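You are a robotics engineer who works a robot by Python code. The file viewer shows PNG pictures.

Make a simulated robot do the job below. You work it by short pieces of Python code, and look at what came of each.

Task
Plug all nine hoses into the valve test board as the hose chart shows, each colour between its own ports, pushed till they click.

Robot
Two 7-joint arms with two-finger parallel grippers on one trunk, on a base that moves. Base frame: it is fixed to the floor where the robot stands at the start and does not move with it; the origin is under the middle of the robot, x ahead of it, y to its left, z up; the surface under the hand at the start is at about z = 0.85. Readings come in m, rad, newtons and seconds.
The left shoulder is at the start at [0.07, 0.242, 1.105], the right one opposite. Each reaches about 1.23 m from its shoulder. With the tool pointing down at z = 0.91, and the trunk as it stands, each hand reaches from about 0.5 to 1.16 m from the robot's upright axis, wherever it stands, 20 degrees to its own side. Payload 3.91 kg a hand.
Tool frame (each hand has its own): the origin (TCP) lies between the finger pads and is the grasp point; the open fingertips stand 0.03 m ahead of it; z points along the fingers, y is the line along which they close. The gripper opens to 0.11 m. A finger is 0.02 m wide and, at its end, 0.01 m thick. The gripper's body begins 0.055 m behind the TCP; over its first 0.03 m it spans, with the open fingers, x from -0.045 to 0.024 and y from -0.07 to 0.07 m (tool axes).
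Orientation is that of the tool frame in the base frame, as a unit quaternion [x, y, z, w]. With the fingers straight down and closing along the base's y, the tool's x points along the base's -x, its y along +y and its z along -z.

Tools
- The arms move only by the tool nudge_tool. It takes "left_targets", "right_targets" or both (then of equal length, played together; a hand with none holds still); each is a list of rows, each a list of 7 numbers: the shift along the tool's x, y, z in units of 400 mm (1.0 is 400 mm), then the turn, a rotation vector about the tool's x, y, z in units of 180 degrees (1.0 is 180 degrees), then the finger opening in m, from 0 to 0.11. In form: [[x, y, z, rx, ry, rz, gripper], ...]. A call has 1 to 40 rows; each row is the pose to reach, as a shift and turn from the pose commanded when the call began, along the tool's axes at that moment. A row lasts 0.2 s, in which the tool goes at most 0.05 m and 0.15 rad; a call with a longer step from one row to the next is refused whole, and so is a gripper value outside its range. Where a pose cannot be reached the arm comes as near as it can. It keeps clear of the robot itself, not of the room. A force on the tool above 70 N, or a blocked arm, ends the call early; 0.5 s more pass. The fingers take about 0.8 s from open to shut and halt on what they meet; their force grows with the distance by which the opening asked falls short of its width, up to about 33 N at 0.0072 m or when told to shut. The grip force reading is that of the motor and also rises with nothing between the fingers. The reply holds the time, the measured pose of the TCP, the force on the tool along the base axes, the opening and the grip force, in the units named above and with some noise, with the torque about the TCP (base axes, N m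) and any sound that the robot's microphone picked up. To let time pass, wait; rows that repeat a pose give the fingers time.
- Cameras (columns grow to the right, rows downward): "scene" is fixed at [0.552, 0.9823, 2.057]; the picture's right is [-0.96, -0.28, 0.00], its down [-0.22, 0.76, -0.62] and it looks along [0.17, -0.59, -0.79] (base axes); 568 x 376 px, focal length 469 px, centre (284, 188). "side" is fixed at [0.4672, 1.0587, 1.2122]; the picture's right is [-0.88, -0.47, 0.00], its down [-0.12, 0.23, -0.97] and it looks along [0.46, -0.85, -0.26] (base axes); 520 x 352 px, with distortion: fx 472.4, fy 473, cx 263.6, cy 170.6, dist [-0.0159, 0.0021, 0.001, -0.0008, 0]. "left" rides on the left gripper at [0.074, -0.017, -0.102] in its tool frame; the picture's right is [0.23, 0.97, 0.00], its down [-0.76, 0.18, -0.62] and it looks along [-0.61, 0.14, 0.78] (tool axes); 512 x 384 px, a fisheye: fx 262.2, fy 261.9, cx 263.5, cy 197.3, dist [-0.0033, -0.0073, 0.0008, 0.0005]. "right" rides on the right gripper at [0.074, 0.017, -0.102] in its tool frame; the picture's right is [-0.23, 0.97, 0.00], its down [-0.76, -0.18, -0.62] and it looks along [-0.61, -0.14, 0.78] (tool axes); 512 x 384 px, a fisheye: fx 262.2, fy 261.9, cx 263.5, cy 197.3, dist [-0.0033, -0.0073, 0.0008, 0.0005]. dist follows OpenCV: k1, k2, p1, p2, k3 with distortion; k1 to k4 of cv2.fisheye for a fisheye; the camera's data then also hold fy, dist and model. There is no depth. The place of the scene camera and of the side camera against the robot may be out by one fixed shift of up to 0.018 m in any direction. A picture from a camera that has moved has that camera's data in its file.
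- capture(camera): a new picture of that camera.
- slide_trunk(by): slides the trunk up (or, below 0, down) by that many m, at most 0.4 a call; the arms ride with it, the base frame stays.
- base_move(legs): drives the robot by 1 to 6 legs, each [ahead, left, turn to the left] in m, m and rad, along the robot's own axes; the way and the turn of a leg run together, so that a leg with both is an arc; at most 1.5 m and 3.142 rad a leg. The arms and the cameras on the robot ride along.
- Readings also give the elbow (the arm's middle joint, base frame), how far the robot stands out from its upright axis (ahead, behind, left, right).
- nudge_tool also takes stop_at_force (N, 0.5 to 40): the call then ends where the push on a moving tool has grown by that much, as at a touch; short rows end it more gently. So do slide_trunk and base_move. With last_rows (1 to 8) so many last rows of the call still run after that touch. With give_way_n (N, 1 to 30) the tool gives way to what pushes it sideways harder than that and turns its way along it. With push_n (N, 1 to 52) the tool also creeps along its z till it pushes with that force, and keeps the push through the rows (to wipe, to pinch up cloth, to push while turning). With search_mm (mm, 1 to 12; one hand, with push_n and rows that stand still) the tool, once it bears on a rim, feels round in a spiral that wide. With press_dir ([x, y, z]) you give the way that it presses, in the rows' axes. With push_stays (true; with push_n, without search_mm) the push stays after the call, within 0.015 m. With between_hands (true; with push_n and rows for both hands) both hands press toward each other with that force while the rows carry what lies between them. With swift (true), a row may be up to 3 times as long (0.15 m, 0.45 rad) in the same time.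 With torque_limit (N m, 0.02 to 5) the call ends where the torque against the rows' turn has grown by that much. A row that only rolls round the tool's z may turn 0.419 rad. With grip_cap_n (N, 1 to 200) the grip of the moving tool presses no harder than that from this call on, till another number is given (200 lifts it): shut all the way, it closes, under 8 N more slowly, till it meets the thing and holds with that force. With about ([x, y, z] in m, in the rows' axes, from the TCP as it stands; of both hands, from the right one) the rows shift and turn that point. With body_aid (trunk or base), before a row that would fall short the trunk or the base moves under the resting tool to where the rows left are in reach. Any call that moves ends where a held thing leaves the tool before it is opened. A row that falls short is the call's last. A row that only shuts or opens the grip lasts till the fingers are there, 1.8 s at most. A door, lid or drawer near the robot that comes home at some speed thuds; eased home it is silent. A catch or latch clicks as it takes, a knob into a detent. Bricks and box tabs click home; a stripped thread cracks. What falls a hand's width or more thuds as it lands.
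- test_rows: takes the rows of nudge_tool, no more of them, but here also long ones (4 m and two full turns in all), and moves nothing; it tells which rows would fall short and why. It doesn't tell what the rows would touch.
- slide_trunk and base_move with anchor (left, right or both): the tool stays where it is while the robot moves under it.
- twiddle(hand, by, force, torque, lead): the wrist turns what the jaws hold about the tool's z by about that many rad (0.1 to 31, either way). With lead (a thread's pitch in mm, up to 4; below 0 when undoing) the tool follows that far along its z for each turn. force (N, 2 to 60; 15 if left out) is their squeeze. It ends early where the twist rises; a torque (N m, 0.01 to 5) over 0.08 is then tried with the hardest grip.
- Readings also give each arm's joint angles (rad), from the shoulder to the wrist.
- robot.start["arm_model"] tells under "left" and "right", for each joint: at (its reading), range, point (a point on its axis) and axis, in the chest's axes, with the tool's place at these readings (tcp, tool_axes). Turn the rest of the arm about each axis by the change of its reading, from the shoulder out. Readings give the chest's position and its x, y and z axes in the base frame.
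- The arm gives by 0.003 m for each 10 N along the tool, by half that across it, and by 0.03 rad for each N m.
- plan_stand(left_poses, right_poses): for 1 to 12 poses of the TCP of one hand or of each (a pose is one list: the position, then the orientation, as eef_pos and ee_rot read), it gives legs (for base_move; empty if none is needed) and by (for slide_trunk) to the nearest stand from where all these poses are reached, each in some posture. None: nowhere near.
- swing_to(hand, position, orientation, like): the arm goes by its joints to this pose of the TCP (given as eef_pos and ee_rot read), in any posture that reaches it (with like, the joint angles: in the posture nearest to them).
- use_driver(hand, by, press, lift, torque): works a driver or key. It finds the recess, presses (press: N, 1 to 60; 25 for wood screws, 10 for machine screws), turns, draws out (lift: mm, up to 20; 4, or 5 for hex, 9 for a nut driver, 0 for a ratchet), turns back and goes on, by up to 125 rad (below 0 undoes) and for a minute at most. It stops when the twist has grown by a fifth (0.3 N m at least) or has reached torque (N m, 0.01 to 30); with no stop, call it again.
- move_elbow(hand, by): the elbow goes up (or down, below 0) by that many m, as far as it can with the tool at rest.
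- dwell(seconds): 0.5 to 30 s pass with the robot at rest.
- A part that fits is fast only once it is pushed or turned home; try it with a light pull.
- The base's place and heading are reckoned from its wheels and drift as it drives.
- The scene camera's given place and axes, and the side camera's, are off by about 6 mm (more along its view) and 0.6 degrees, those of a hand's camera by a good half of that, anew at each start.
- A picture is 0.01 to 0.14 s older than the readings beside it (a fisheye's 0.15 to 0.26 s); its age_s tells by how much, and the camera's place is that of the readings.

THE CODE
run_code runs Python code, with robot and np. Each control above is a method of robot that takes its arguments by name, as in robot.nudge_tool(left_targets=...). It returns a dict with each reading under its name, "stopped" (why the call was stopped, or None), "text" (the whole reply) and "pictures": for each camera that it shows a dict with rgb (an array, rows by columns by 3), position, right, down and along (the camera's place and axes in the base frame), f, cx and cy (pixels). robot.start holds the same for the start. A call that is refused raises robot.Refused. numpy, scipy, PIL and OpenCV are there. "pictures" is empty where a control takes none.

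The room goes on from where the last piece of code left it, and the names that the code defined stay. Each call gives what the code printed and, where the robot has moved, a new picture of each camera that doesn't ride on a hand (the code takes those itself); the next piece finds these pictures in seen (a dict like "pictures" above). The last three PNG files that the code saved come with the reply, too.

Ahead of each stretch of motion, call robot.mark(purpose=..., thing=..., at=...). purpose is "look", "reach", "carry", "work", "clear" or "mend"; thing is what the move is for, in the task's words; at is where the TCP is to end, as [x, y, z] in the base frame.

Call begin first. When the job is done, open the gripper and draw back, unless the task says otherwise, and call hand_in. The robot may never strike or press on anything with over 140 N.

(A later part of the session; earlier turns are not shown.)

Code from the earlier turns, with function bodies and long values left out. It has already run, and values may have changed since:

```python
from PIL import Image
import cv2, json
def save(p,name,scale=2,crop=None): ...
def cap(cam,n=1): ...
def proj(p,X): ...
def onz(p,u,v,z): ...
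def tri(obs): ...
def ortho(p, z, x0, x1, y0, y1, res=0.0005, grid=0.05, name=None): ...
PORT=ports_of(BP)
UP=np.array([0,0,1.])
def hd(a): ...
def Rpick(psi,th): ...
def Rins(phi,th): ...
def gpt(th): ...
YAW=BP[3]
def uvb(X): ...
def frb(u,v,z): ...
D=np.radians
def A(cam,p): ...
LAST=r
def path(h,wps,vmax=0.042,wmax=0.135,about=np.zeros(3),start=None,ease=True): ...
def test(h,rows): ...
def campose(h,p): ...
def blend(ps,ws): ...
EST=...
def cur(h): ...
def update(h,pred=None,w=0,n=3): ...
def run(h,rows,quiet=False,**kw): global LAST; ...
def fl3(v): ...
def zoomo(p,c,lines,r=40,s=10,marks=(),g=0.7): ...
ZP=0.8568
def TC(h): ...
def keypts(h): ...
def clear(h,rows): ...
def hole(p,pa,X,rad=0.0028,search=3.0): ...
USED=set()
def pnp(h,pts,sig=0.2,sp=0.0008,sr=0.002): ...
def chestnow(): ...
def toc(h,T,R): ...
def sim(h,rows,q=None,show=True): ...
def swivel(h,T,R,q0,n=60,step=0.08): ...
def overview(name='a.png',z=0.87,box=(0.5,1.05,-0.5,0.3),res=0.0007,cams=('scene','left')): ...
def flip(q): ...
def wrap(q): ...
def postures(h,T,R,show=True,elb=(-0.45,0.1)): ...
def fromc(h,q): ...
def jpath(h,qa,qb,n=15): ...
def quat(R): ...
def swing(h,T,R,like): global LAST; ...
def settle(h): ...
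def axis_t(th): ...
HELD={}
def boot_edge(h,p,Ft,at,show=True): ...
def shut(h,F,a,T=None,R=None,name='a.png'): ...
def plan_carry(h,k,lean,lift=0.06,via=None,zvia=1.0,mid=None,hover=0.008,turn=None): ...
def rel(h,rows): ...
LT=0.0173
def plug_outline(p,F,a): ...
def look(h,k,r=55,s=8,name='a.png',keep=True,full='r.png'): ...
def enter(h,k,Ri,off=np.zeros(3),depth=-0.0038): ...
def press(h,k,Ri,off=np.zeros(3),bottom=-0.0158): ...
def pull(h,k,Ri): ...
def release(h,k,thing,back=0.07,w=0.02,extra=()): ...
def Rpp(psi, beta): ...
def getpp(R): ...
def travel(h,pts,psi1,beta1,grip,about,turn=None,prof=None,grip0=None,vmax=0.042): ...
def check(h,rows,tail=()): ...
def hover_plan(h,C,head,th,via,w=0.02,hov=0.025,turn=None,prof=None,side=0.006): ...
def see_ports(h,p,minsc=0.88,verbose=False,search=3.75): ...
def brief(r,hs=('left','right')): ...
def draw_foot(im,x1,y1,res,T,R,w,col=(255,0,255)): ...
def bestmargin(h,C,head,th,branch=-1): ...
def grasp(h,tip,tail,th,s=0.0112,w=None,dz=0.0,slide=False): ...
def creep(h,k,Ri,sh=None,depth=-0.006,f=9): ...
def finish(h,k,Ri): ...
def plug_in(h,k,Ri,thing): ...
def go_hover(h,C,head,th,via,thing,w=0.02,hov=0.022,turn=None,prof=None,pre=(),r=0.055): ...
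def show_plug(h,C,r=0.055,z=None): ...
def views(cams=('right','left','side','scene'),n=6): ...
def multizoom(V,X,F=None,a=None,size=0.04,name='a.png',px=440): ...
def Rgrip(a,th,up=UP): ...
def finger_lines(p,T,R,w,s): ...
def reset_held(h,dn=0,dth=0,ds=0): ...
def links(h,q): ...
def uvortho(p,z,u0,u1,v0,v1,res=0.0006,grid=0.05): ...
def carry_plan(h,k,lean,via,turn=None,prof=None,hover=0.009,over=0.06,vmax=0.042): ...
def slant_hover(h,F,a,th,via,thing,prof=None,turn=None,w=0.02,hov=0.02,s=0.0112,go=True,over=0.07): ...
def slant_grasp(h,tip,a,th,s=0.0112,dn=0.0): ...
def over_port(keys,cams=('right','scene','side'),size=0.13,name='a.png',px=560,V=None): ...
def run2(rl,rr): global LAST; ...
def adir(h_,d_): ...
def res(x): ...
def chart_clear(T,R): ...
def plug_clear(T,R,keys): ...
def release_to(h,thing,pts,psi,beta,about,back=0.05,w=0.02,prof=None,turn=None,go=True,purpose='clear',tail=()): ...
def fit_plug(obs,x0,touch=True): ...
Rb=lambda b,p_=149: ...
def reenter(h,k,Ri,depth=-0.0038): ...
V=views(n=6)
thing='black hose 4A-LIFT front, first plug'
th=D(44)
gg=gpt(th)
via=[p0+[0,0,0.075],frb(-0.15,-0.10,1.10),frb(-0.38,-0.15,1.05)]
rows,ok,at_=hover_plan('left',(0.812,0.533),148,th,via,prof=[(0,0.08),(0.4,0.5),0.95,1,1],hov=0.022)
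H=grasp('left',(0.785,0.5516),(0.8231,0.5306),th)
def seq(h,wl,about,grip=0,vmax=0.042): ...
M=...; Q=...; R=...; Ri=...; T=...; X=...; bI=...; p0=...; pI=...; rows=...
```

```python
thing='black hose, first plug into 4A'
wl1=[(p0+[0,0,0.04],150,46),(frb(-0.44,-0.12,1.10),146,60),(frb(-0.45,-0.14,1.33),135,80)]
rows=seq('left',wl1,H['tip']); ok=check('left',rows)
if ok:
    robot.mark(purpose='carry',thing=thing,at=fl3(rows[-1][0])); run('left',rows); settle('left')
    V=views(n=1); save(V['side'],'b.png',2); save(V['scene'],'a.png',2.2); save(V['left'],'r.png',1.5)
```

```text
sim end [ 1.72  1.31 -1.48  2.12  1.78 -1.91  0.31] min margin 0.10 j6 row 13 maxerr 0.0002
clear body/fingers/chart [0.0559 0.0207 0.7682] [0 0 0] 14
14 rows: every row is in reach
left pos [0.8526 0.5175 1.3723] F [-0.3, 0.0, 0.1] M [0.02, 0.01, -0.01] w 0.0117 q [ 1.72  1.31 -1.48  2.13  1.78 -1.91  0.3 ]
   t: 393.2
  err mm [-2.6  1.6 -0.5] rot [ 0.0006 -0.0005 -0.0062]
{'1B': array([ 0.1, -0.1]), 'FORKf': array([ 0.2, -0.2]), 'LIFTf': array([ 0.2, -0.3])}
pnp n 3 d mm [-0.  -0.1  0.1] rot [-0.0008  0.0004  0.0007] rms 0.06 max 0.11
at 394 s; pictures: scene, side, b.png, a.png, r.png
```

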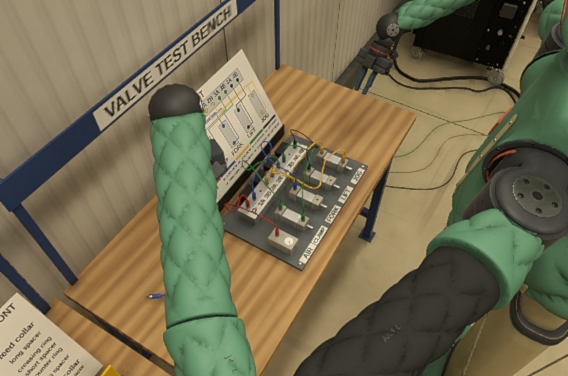

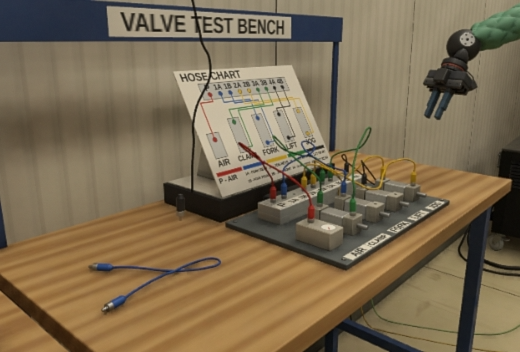

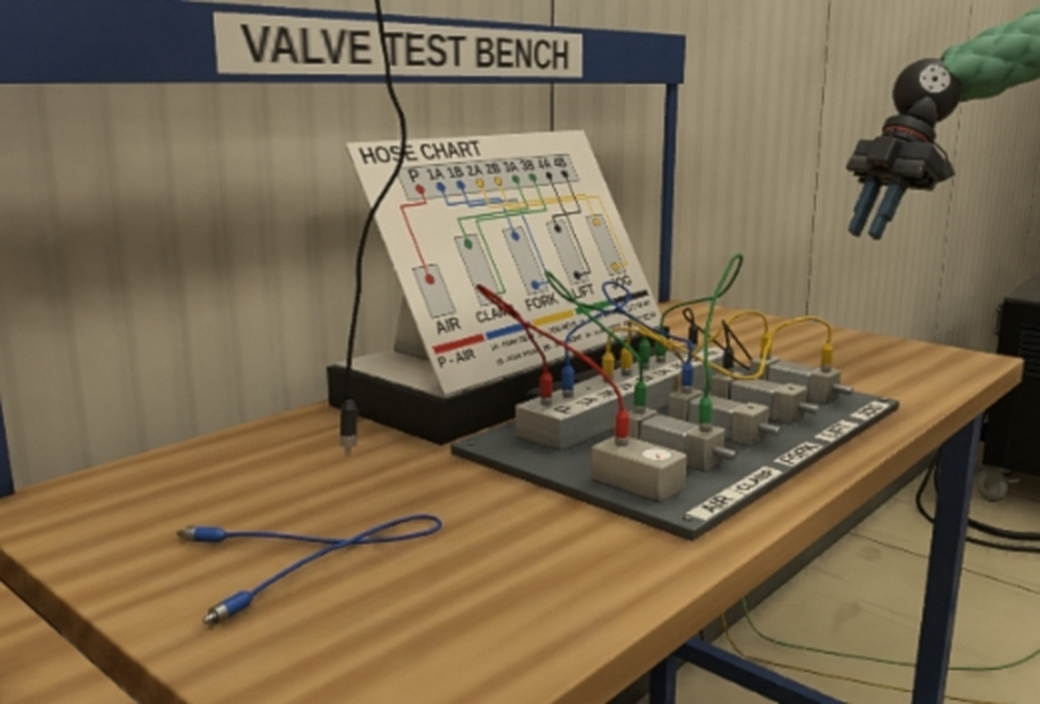

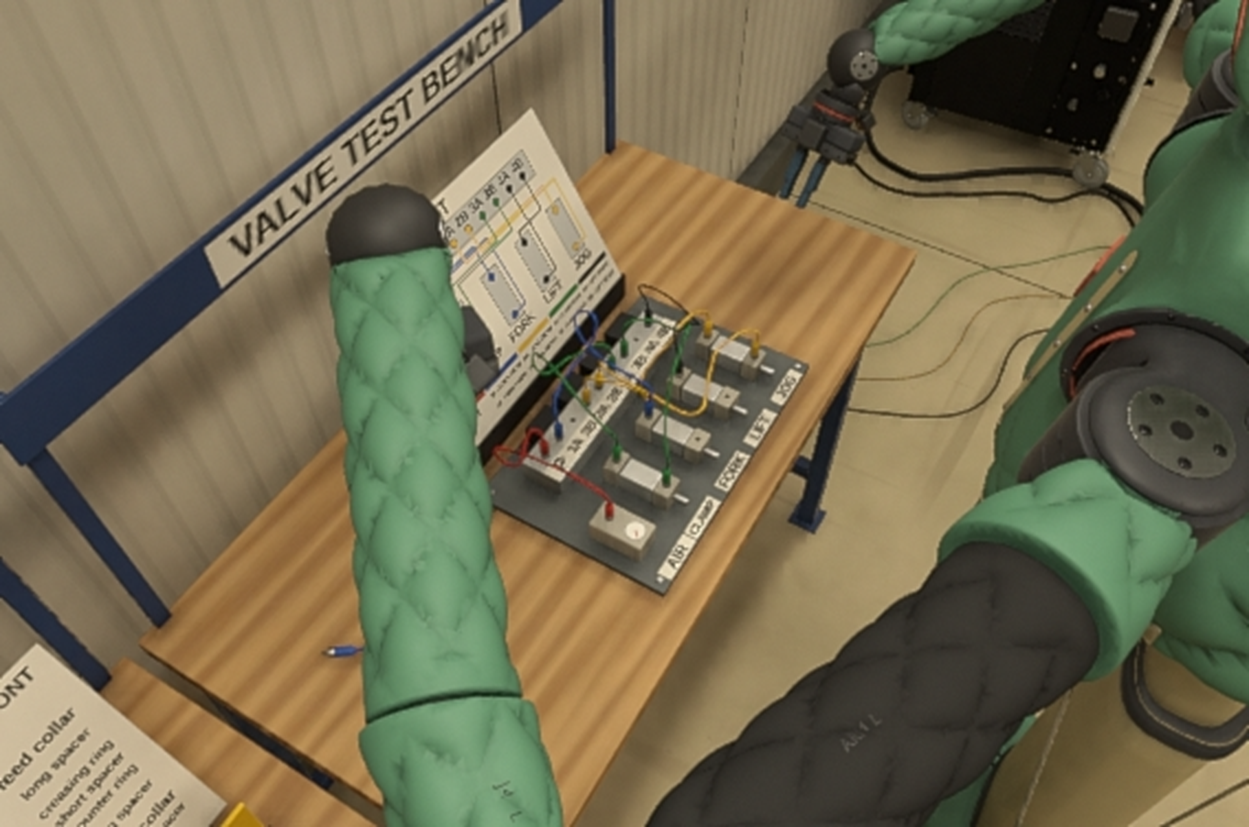

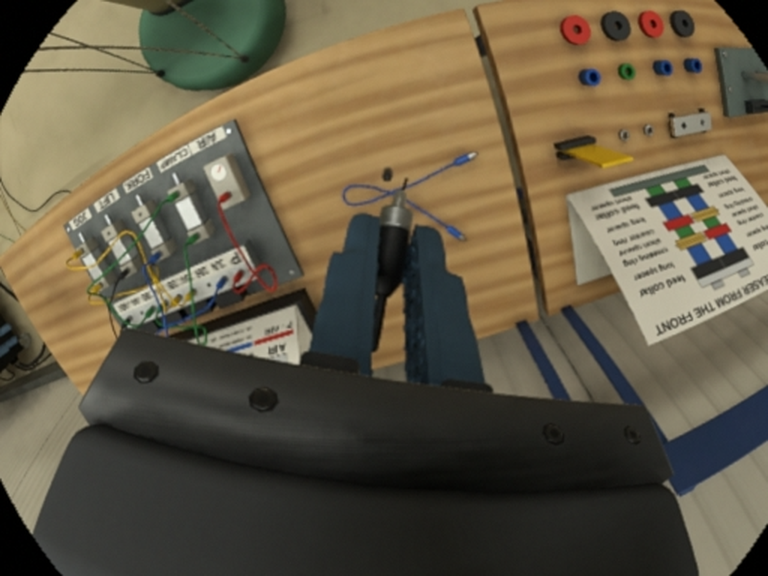

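```python
T,R=cur('left'); print('held tip',uvb(T+R@H['tip']))
print('free tip',[np.round(q,3) for q in (uvb(tri([(V['side'],174,227),(V['left'],388/1.5,173/1.5)])[0]),)])
g,e=tri([(V['side'],370,127.5),(V['scene'],680/2.2,317/2.2)]); print('green top',uvb(g),e)
g,e=tri([(V['side'],332.5,153),(V['scene'],626/2.2,320/2.2)]); print('green near 4A',uvb(g),e)
V=over_port(['4A','LIFTf'],cams=('right','scene','side'),size=0.15,name='a.png')
B1=A('left',cap('left',4)); Image.fromarray(uvortho(V['side'],ZP,-0.62,-0.3,-0.15,0.15,res=0.0005)).save('b.png')
```

```text
held tip [-0.4509 -0.1428  1.3296]
free tip [array([-0.443, -0.071,  0.949])]
green top [ 0.0616 -0.1016  1.0429] [array([-2.3,  0. ]), array([ 1.7, -0. ])]
green near 4A [ 0.0788 -0.      0.966 ] [array([ 0.2, -0. ]), array([-0.2,  0. ])]
at 400 s; pictures: a.png, b.png
```

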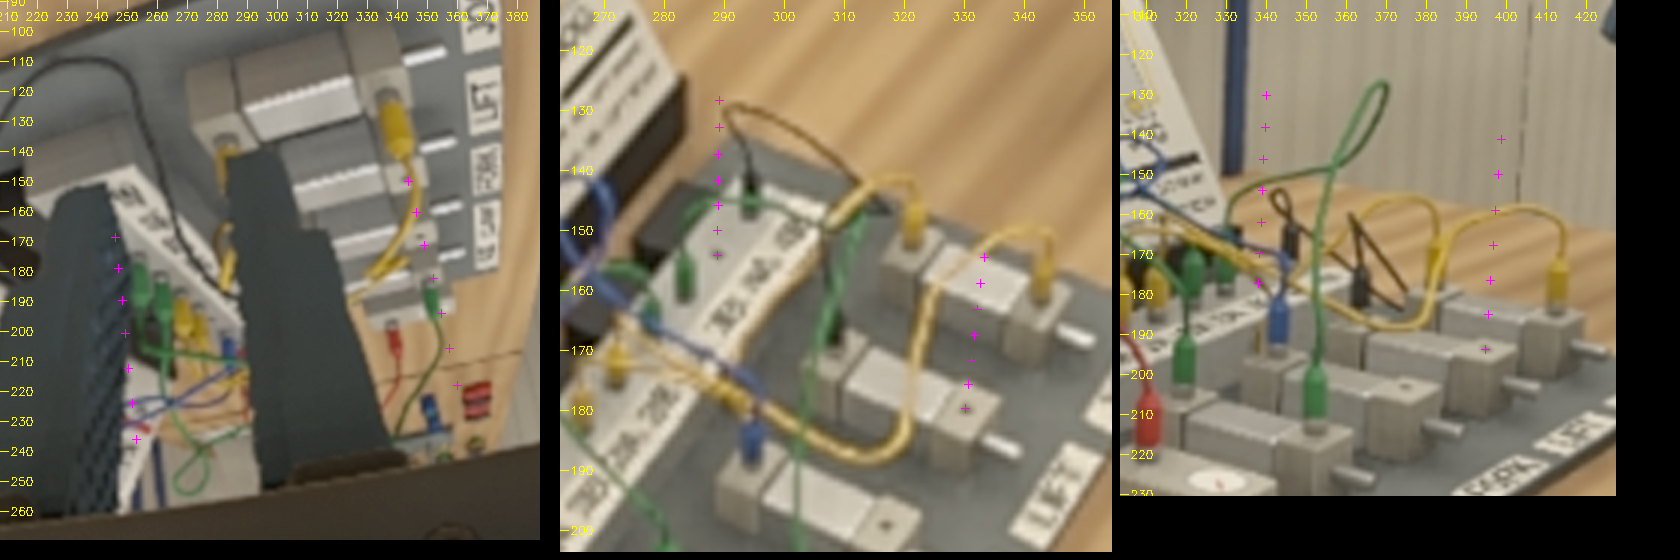

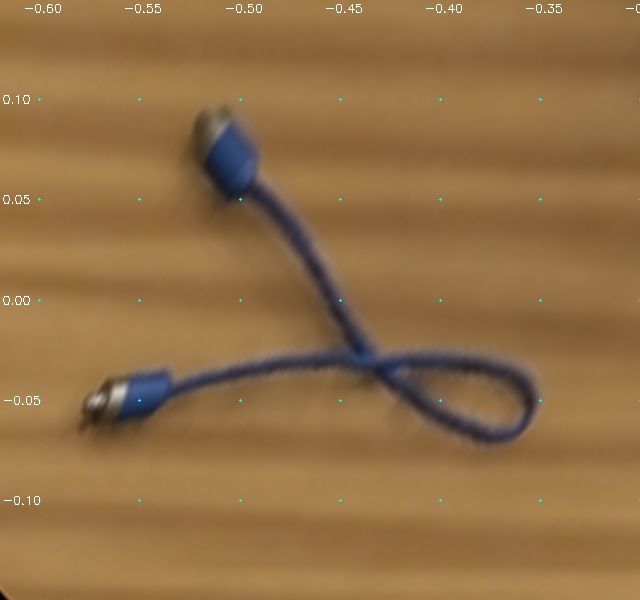

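```python
wl2=[(frb(-0.34,-0.14,1.44),125,85),(frb(0.10,-0.12,1.445),100,85),(frb(0.29,-0.03,1.39),90,82),(frb(0.29,-0.01,1.19),90,82),(frb(0.24,0.0,1.08),110,100),(X+[0,0,0.11],pI,bI),(X+[0,0,0.010],pI,bI)]
rows=seq('left',wl2,H['tip'],vmax=0.04); print(len(rows)); Q,M,E=sim('left',rows); clear('left',rows); print(np.round(M.min(0),2))
ok='every row' in test('left',rows[:40])
if ok and len(rows)<=40:
    robot.mark(purpose='carry',thing=thing,at=fl3(rows[-1][0])); run('left',rows); settle('left'); look('left','4A')
    V=views(); T,R=EST['left']; H=HELD['left']
    multizoom(V,PORT['4A']+[0,0,0.01],T+R@H['Ft'],R@H['at'],size=0.03,name='b.png')
```

```text
41
sim end [ 1.22  0.35 -1.89  1.88  0.29 -1.28  1.69] min margin 0.05 j6 row 3 maxerr 0.0001
clear body/fingers/chart [0.0569 0.0235 0.0822] [40 40 40] 41
[1.11 0.3  0.68 0.37 0.87 0.05 1.31]
40 rows: every row is in reach
at 402 s; pictures: scene, side
```

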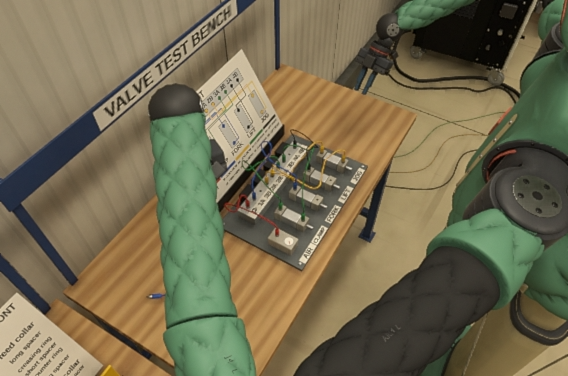

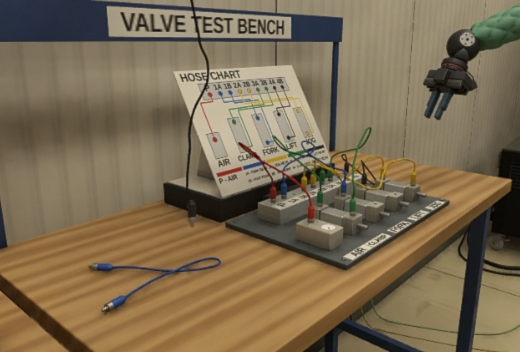

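```python
rows=seq('left',wl2,H['tip'],vmax=0.042); print(len(rows))
ok=len(rows)<=40 and 'every row' in test('left',rows)
if ok:
    robot.mark(purpose='carry',thing=thing,at=fl3(rows[-1][0])); run('left',rows); settle('left'); look('left','4A')
    V=views(); T,R=EST['left']; H=HELD['left']
    multizoom(V,PORT['4A']+[0,0,0.01],T+R@H['Ft'],R@H['at'],size=0.03,name='b.png')
```

```text
39
39 rows: every row is in reach
left pos [ 0.8245 -0.0364  0.9532] F [-0.7, -0.8, 0.0] M [-0.01, 0.01, 0.06] w 0.0116 q [ 1.22  0.36 -1.88  1.88  0.29 -1.28  1.68]
   t: 413.2
  err mm [ 4.4 -2.7 -0.1] rot [ 0.0022 -0.0053  0.0024]
{'4A': array([0.4, 0.7])}
{'4A': array([0.4, 0.7])}
tip mm [ 4.7 -2.5  9.9]
at 413 s; pictures: scene, side, a.png, r.png, b.png
```

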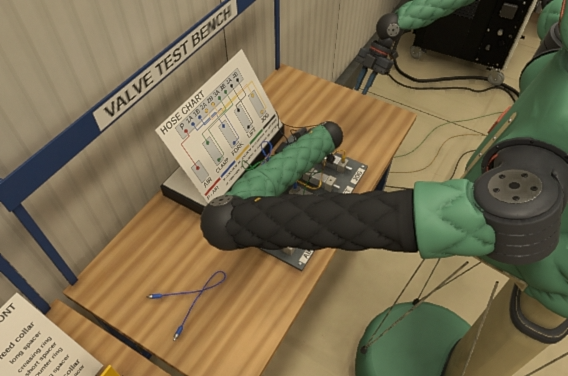

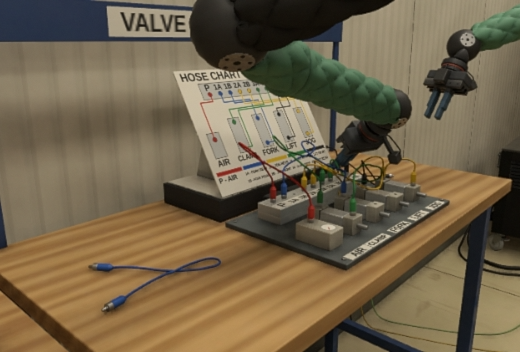

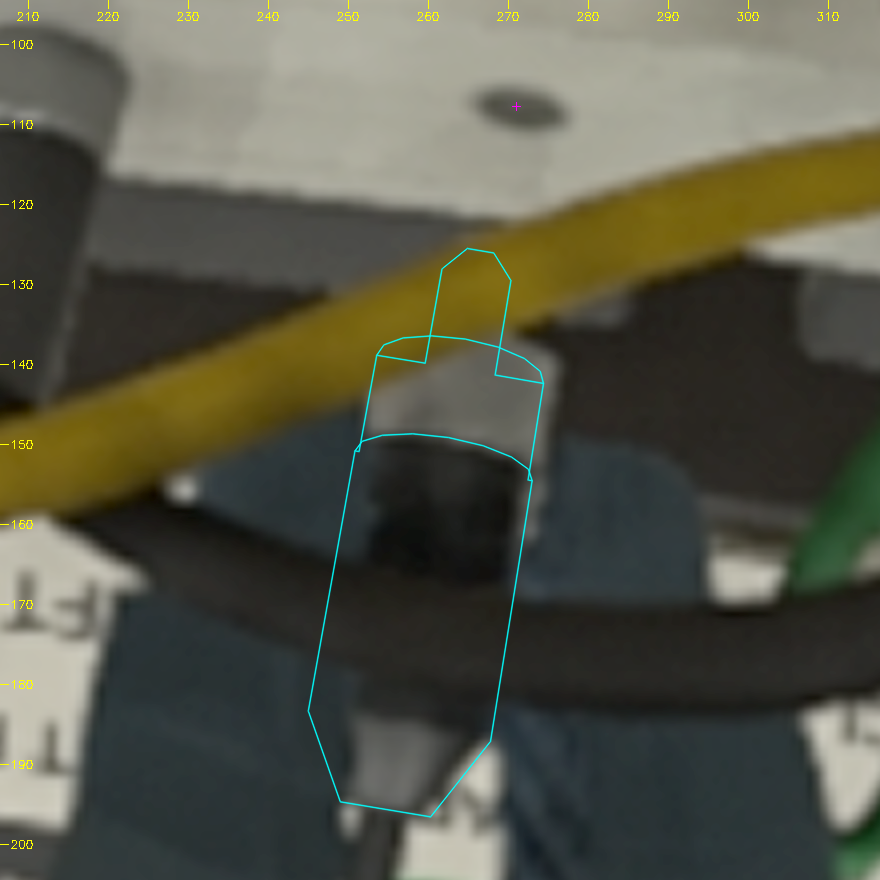

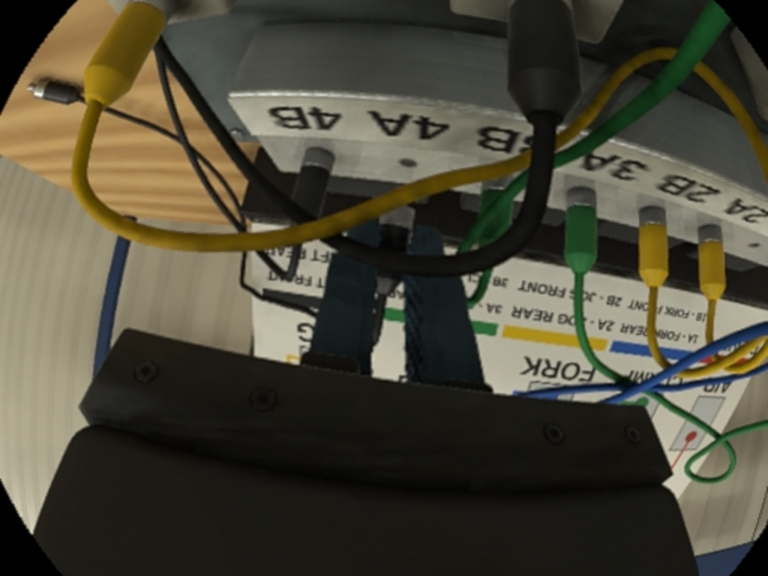

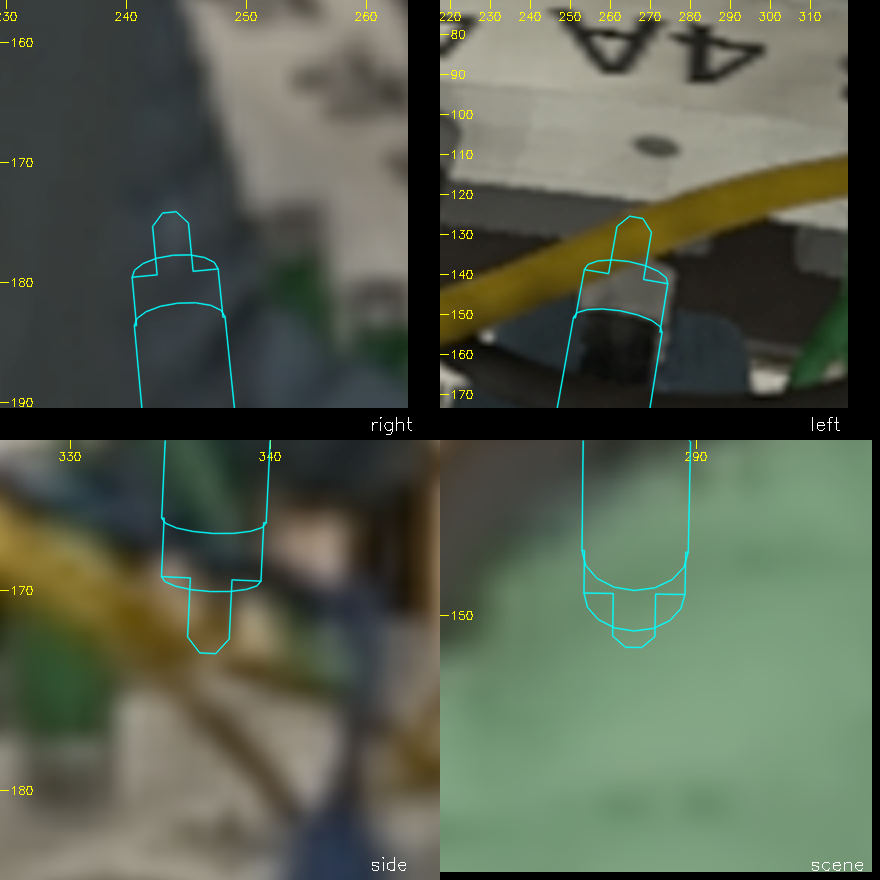

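```python
def seated_view(p,keys,r=26,s=7,name='a.png'):
    ims=[]
    for k in keys:
        Fk=PORT[k]+[0,0,LT-0.0095]; c=proj(p,PORT[k]+[0,0,0.016]); rr=max(r,int(0.022*p['f']/np.linalg.norm(PORT[k]-p['position']))); ss=max(2,int(r*s/rr))
        im=zoomo(p,c,plug_outline(p,Fk,-UP),r=rr,s=ss,g=0.7); cv=np.zeros((2*r*s,2*r*s,3),np.uint8); cv[:im.shape[0],:im.shape[1]]=im[:2*r*s,:2*r*s]; cv2.putText(cv,k,(2*r*s-70,2*r*s-8),0,0.6,(255,255,255),1); ims.append(cv)
    if len(ims)%2: ims.append(ims[0]*0)
    n=len(ims)//2; Image.fromarray(np.vstack([np.hstack(ims[:n]),np.hstack(ims[n:])])).save(name)
seated_view(V['left'],['JOGr','LIFTr','4B','3A','2B','2A'],r=28,s=8)
ms=[campose('left',cap('left',1)) for _ in range(6)]; T,R=EST['left']
print([np.round((m[0]+m[1]@H['tip']-PORT['4A'])*1e3,1) for m in ms])
```

```text
[array([ 4.4, -2.4,  8.7]), array([ 4.4, -2.4,  8.7]), array([ 4.4, -2.4,  8.7]), array([ 4.4, -2.4,  8.7]), array([ 4.4, -2.4,  8.7]), array([ 4.4, -2.4,  8.7])]
at 413 s; pictures: a.png
```

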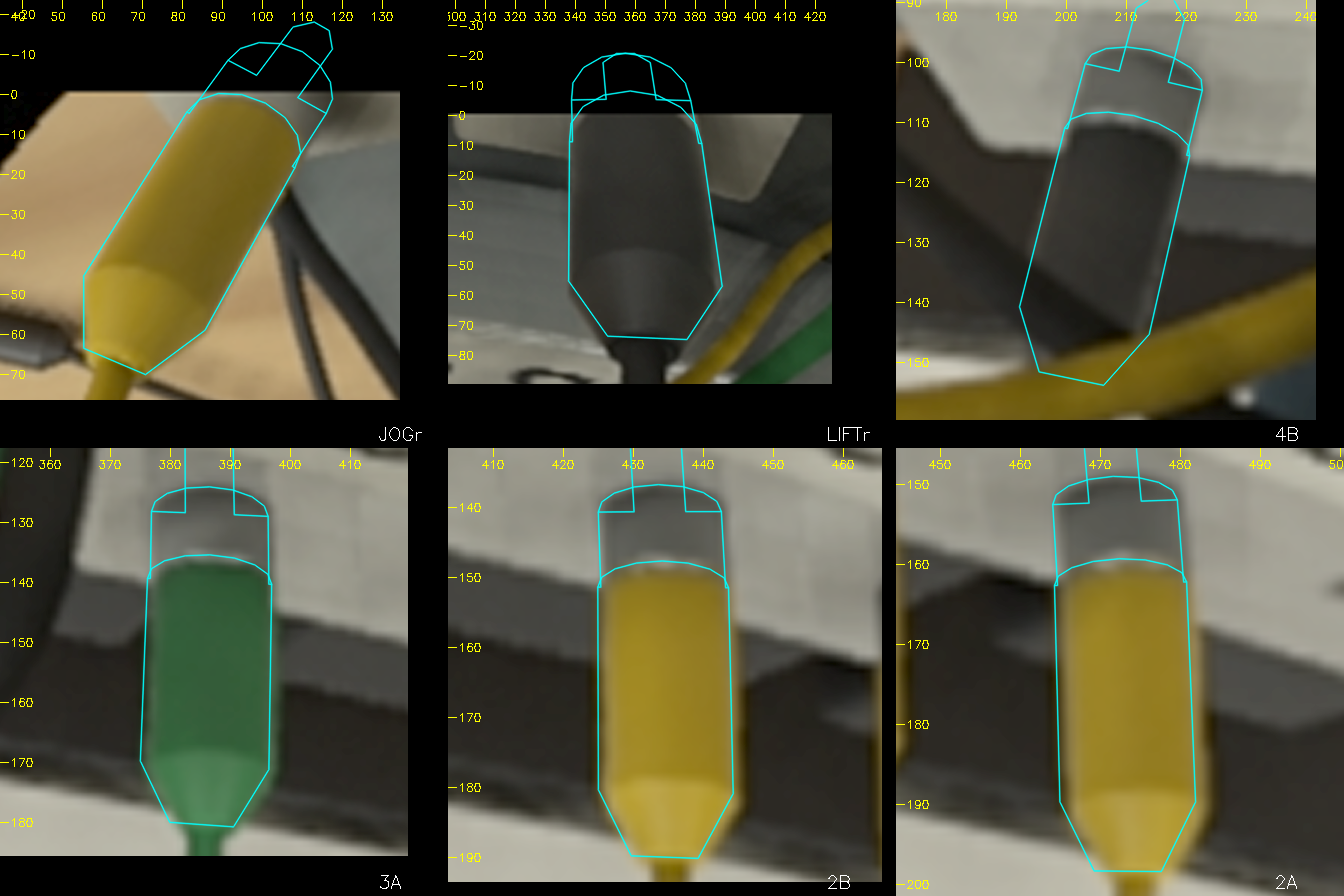

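```python
r=plug_in('left','4A',Ri,thing); print(r)
```

```text
left pos [ 0.8201 -0.0323  0.9431] F [0.7, -1.1, 6.1] M [-0.1, -0.12, -0.03] w 0.0116 q [ 1.2   0.36 -1.88  1.88  0.27 -1.27  1.69]
   t: 415.1
  err mm [-0.4  1.   3.7] rot [-0.0027  0.0013  0.0006]
{'1B': array([ 0.4, -0.2])}
tip mm [-0.4  0.9 -0.1]
NOT IN HOLE
False
at 415 s; pictures: scene, side, a.png
```

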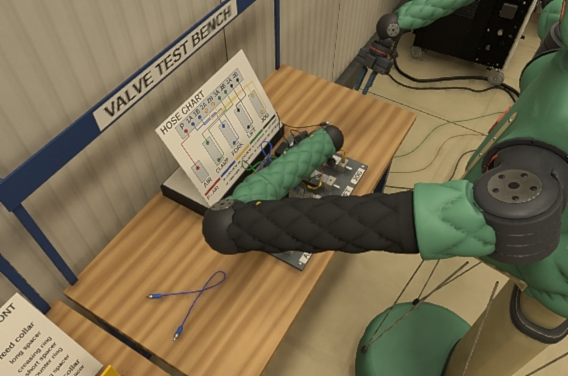

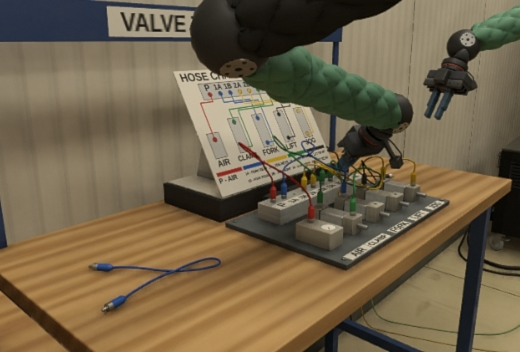

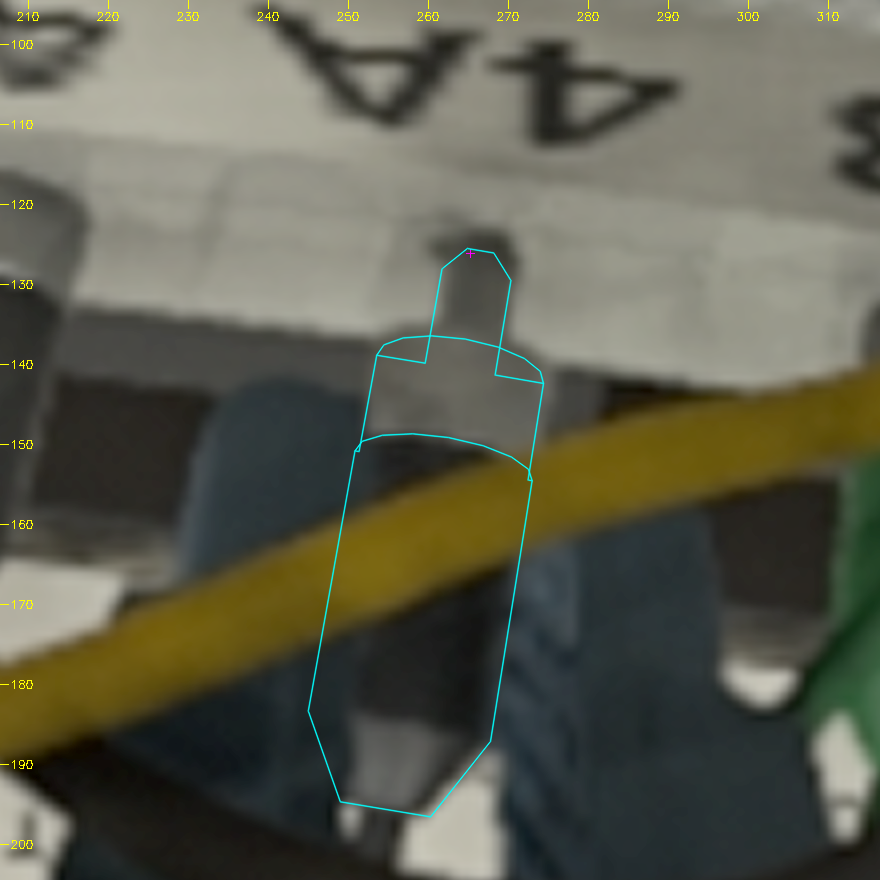

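```python
if creep('left','4A',Ri,sh=np.array([0.0004,-0.0012,0]),depth=-0.005,f=9):
    r=finish('left','4A',Ri); print(r)
```

```text
left pos [ 0.8196 -0.0338  0.941 ] F [0.2, -0.3, 2.0] M [-0.04, -0.07, 0.0] w 0.0116 q [ 1.2   0.36 -1.88  1.88  0.28 -1.28  1.68]
   t: 416.5 ; stopped in row 4 (left hand): the force on the tool changed by as much as was asked; the commanded pose now lies on the row's line, as far along as the tool got
  err mm [-0.2  0.1  4.3] rot [0.0021 0.0039 0.0016]
{'1B': array([-0.3, -0.9])}
tip mm [-0.4 -0.1 -0.8]
at 417 s; pictures: scene, side, a.png
```

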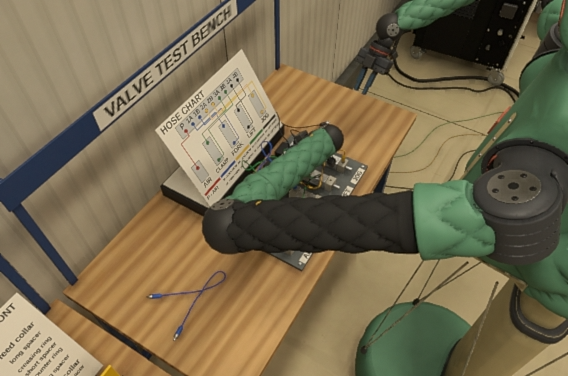

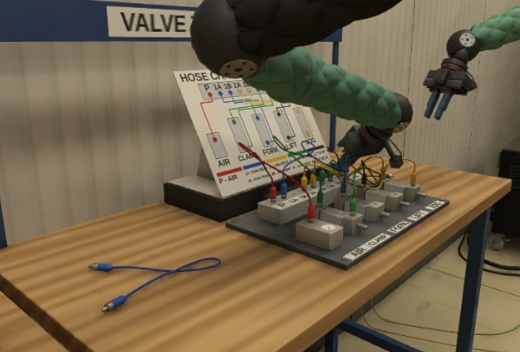

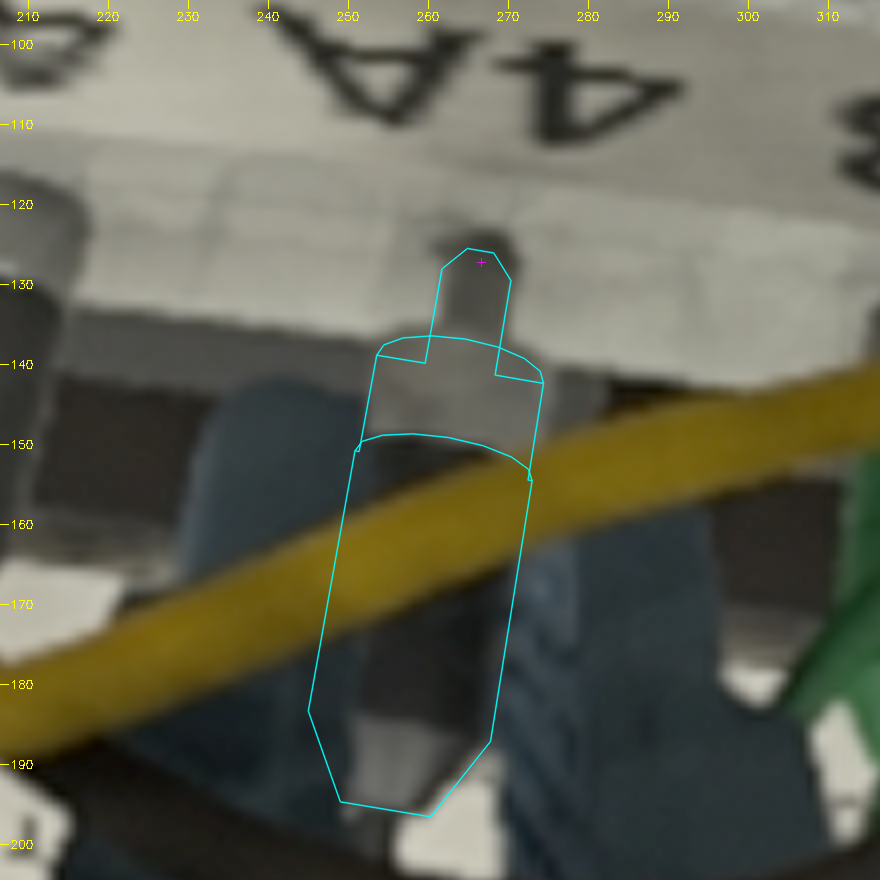

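```python
def shift_in(h,k,Ri,sh,depth=-0.004):
    H=HELD[h]; X=PORT[k]; T,R=cur(h); p=T+R@H['tip']; sh=np.r_[sh,0]
    P=[p+0.4*sh+[0,0,0.0015],p+sh+[0,0,0.0013]]+[p+sh+[0,0,z] for z in np.arange(0,depth-0.0005,-0.001)]
    run(h,[(P_-Ri@H['tip'],Ri,0) for P_ in P],stop_at_force=8)
    T,R=look(h,k,full=None); return (T+R@H['tip']-p)[2]<-0.0016
if shift_in('left','4A',Ri,(0.0012,-0.0014)):
    r=finish('left','4A',Ri); print(r)
```

```text
left pos [ 0.8217 -0.0355  0.9391] F [1.9, 1.6, 6.3] M [0.06, -0.17, 0.03] w 0.0116 q [ 1.19  0.35 -1.88  1.87  0.26 -1.28  1.68]
   t: 418.4
  err mm [ 0.5 -0.7  1.5] rot [ 0.003  -0.0115  0.0028]
{'1B': array([ 0.6, -2.5])}
tip mm [ 1.1 -1.7 -4.3]
left pos [ 0.8215 -0.0347  0.9332] F [5.0, 0.3, 16.6] M [-0.17, -0.48, 0.08] w 0.0116 q [ 1.18  0.35 -1.88  1.86  0.24 -1.27  1.69]
   t: 420.0 ; heard: snap
  err mm [-0.1 -0.1  6.2] rot [-0.0048 -0.0178  0.0026]
{'1B': array([0.2, 0.1])}
tip mm [ 2.3 -1.6 -9.2]
left pos [ 0.8212 -0.0344  0.934 ] F [1.2, 1.3, -4.6] M [0.05, -0.01, 0.04] w 0.0116 q [ 1.18  0.36 -1.87  1.86  0.26 -1.27  1.68]
   t: 420.9
  err mm [-0.   0.5 -0.6] rot [ 0.0005 -0.0008  0.0001]
{'1B': array([1.2, 2. ])}
tip mm [ 1.5 -1.2 -7.4]
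PULL WEAK
False
at 421 s; pictures: scene, side, a.png
```

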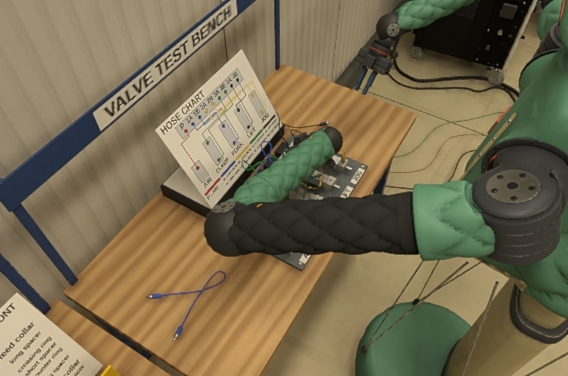

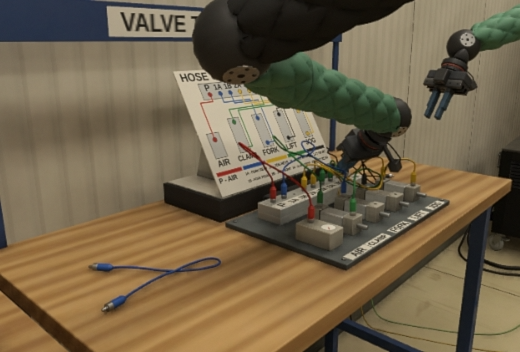

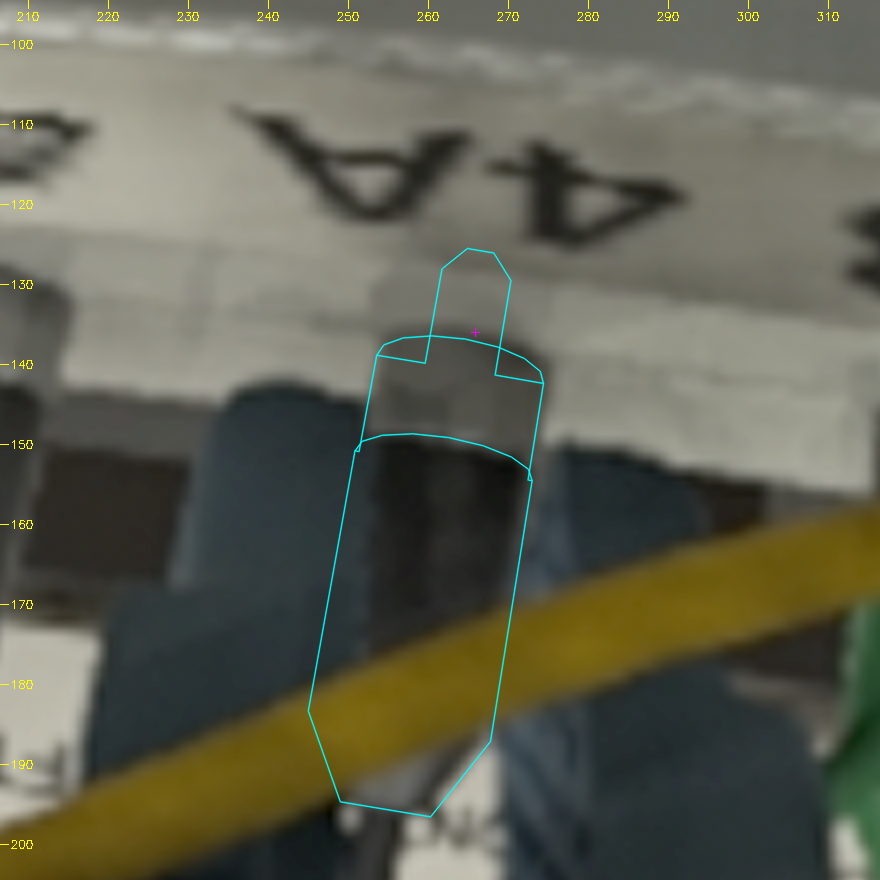

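```python
USED.add('4A'); release('left','4A',thing,back=0.07)
V=views(); seated_view(V['left'],['4B','4A','3B','3A','2B','LIFTr'],r=28,s=8,name='b.png'); save(V['left'],'r.png',1.5); save(V['right'],'a.png',2)
```

```text
left pos [ 0.7795 -0.0166  0.9867] F [0.8, -1.0, -0.1] M [0.0, -0.02, -0.03] w 0.0195 q [ 1.22  0.39 -1.87  2.02  0.29 -1.38  1.7 ]
   t: 423.0
  err mm [ 1.7 -3.1  1.8] rot [ 0.0007  0.0016 -0.0009]
{}
at 423 s; pictures: scene, side, b.png, r.png, a.png
```

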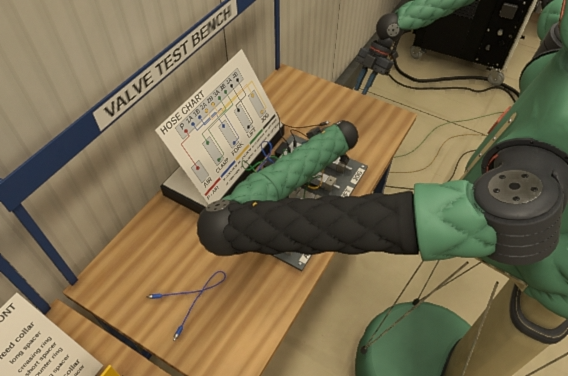

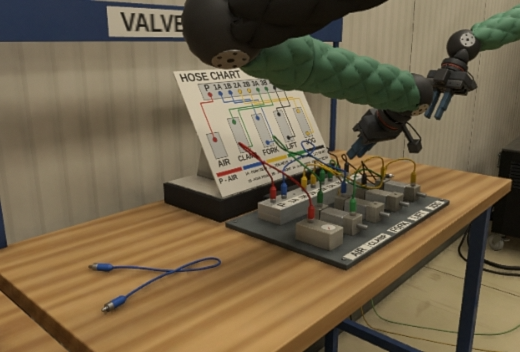

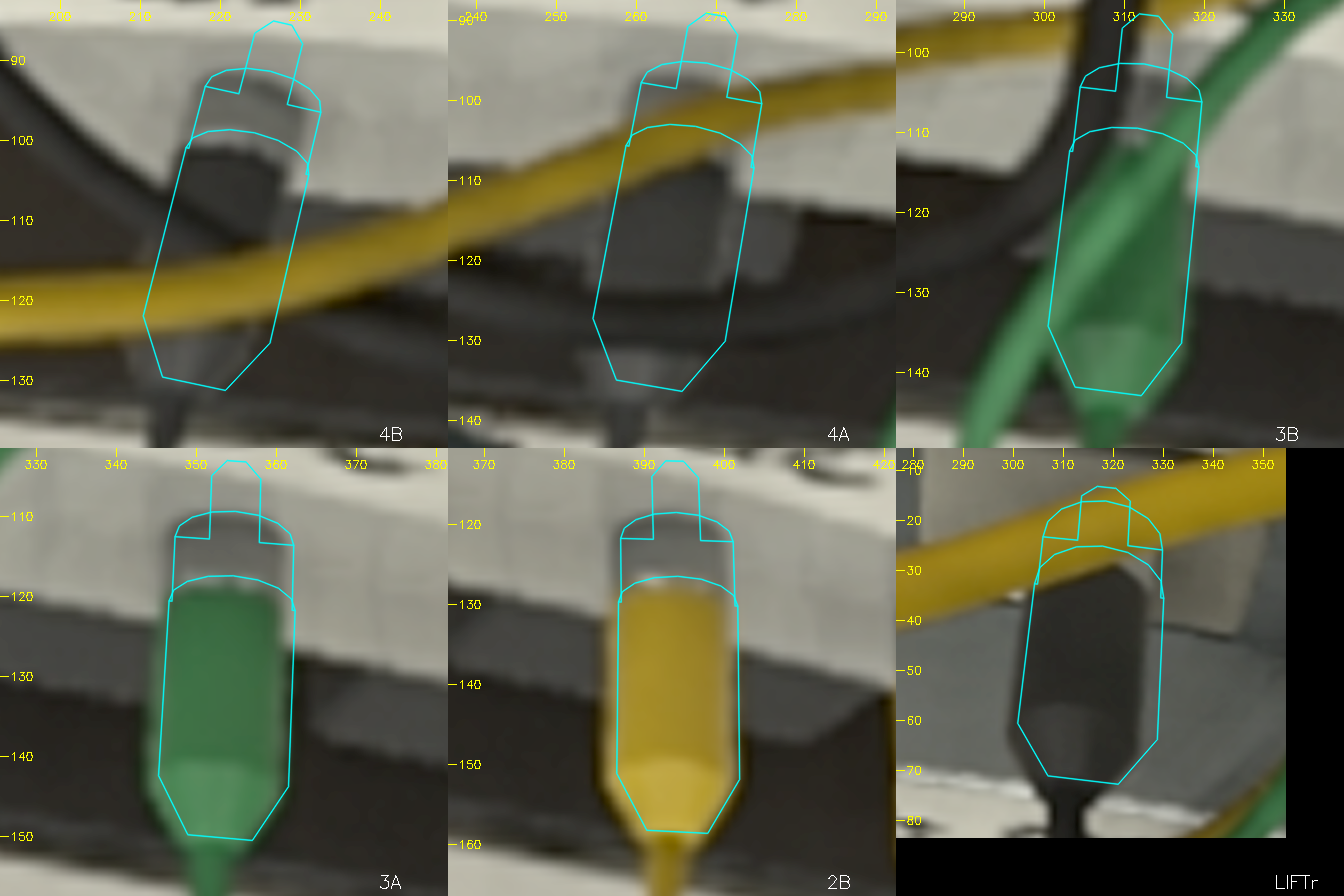

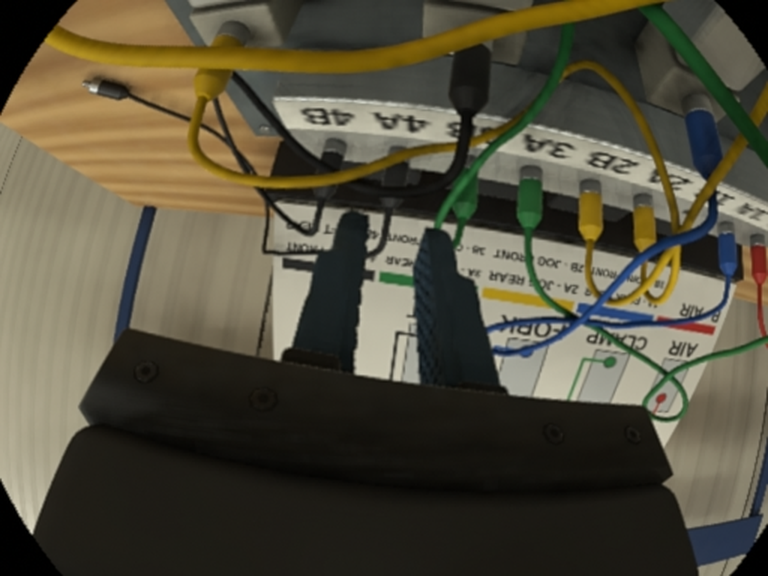

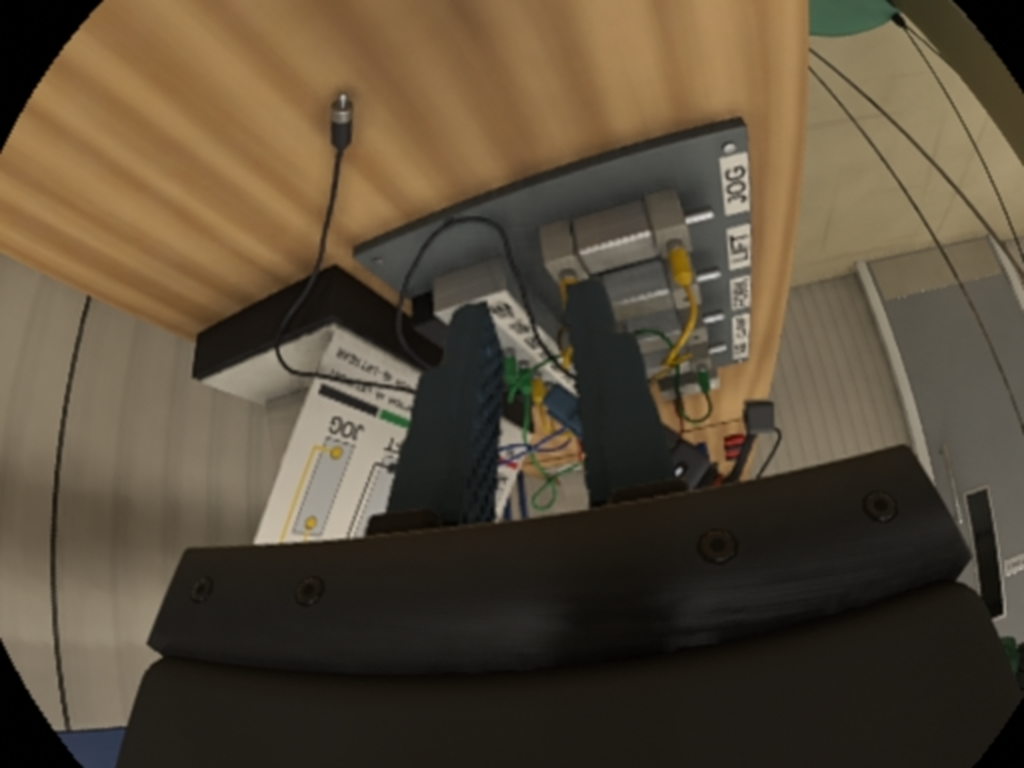

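```python
X0=onz(V['right'],171,60,ZP); print(uvb(X0)); multizoom({c:V[c] for c in ('right','left','scene')},X0,size=0.04,px=520)
Image.fromarray(ortho(V['scene'],ZP,0.86,1.1,0.42,0.68,res=0.0004)).save('b.png')
```

```text
[ 0.3413 -0.0184  0.8571]
at 423 s; pictures: a.png, b.png
```

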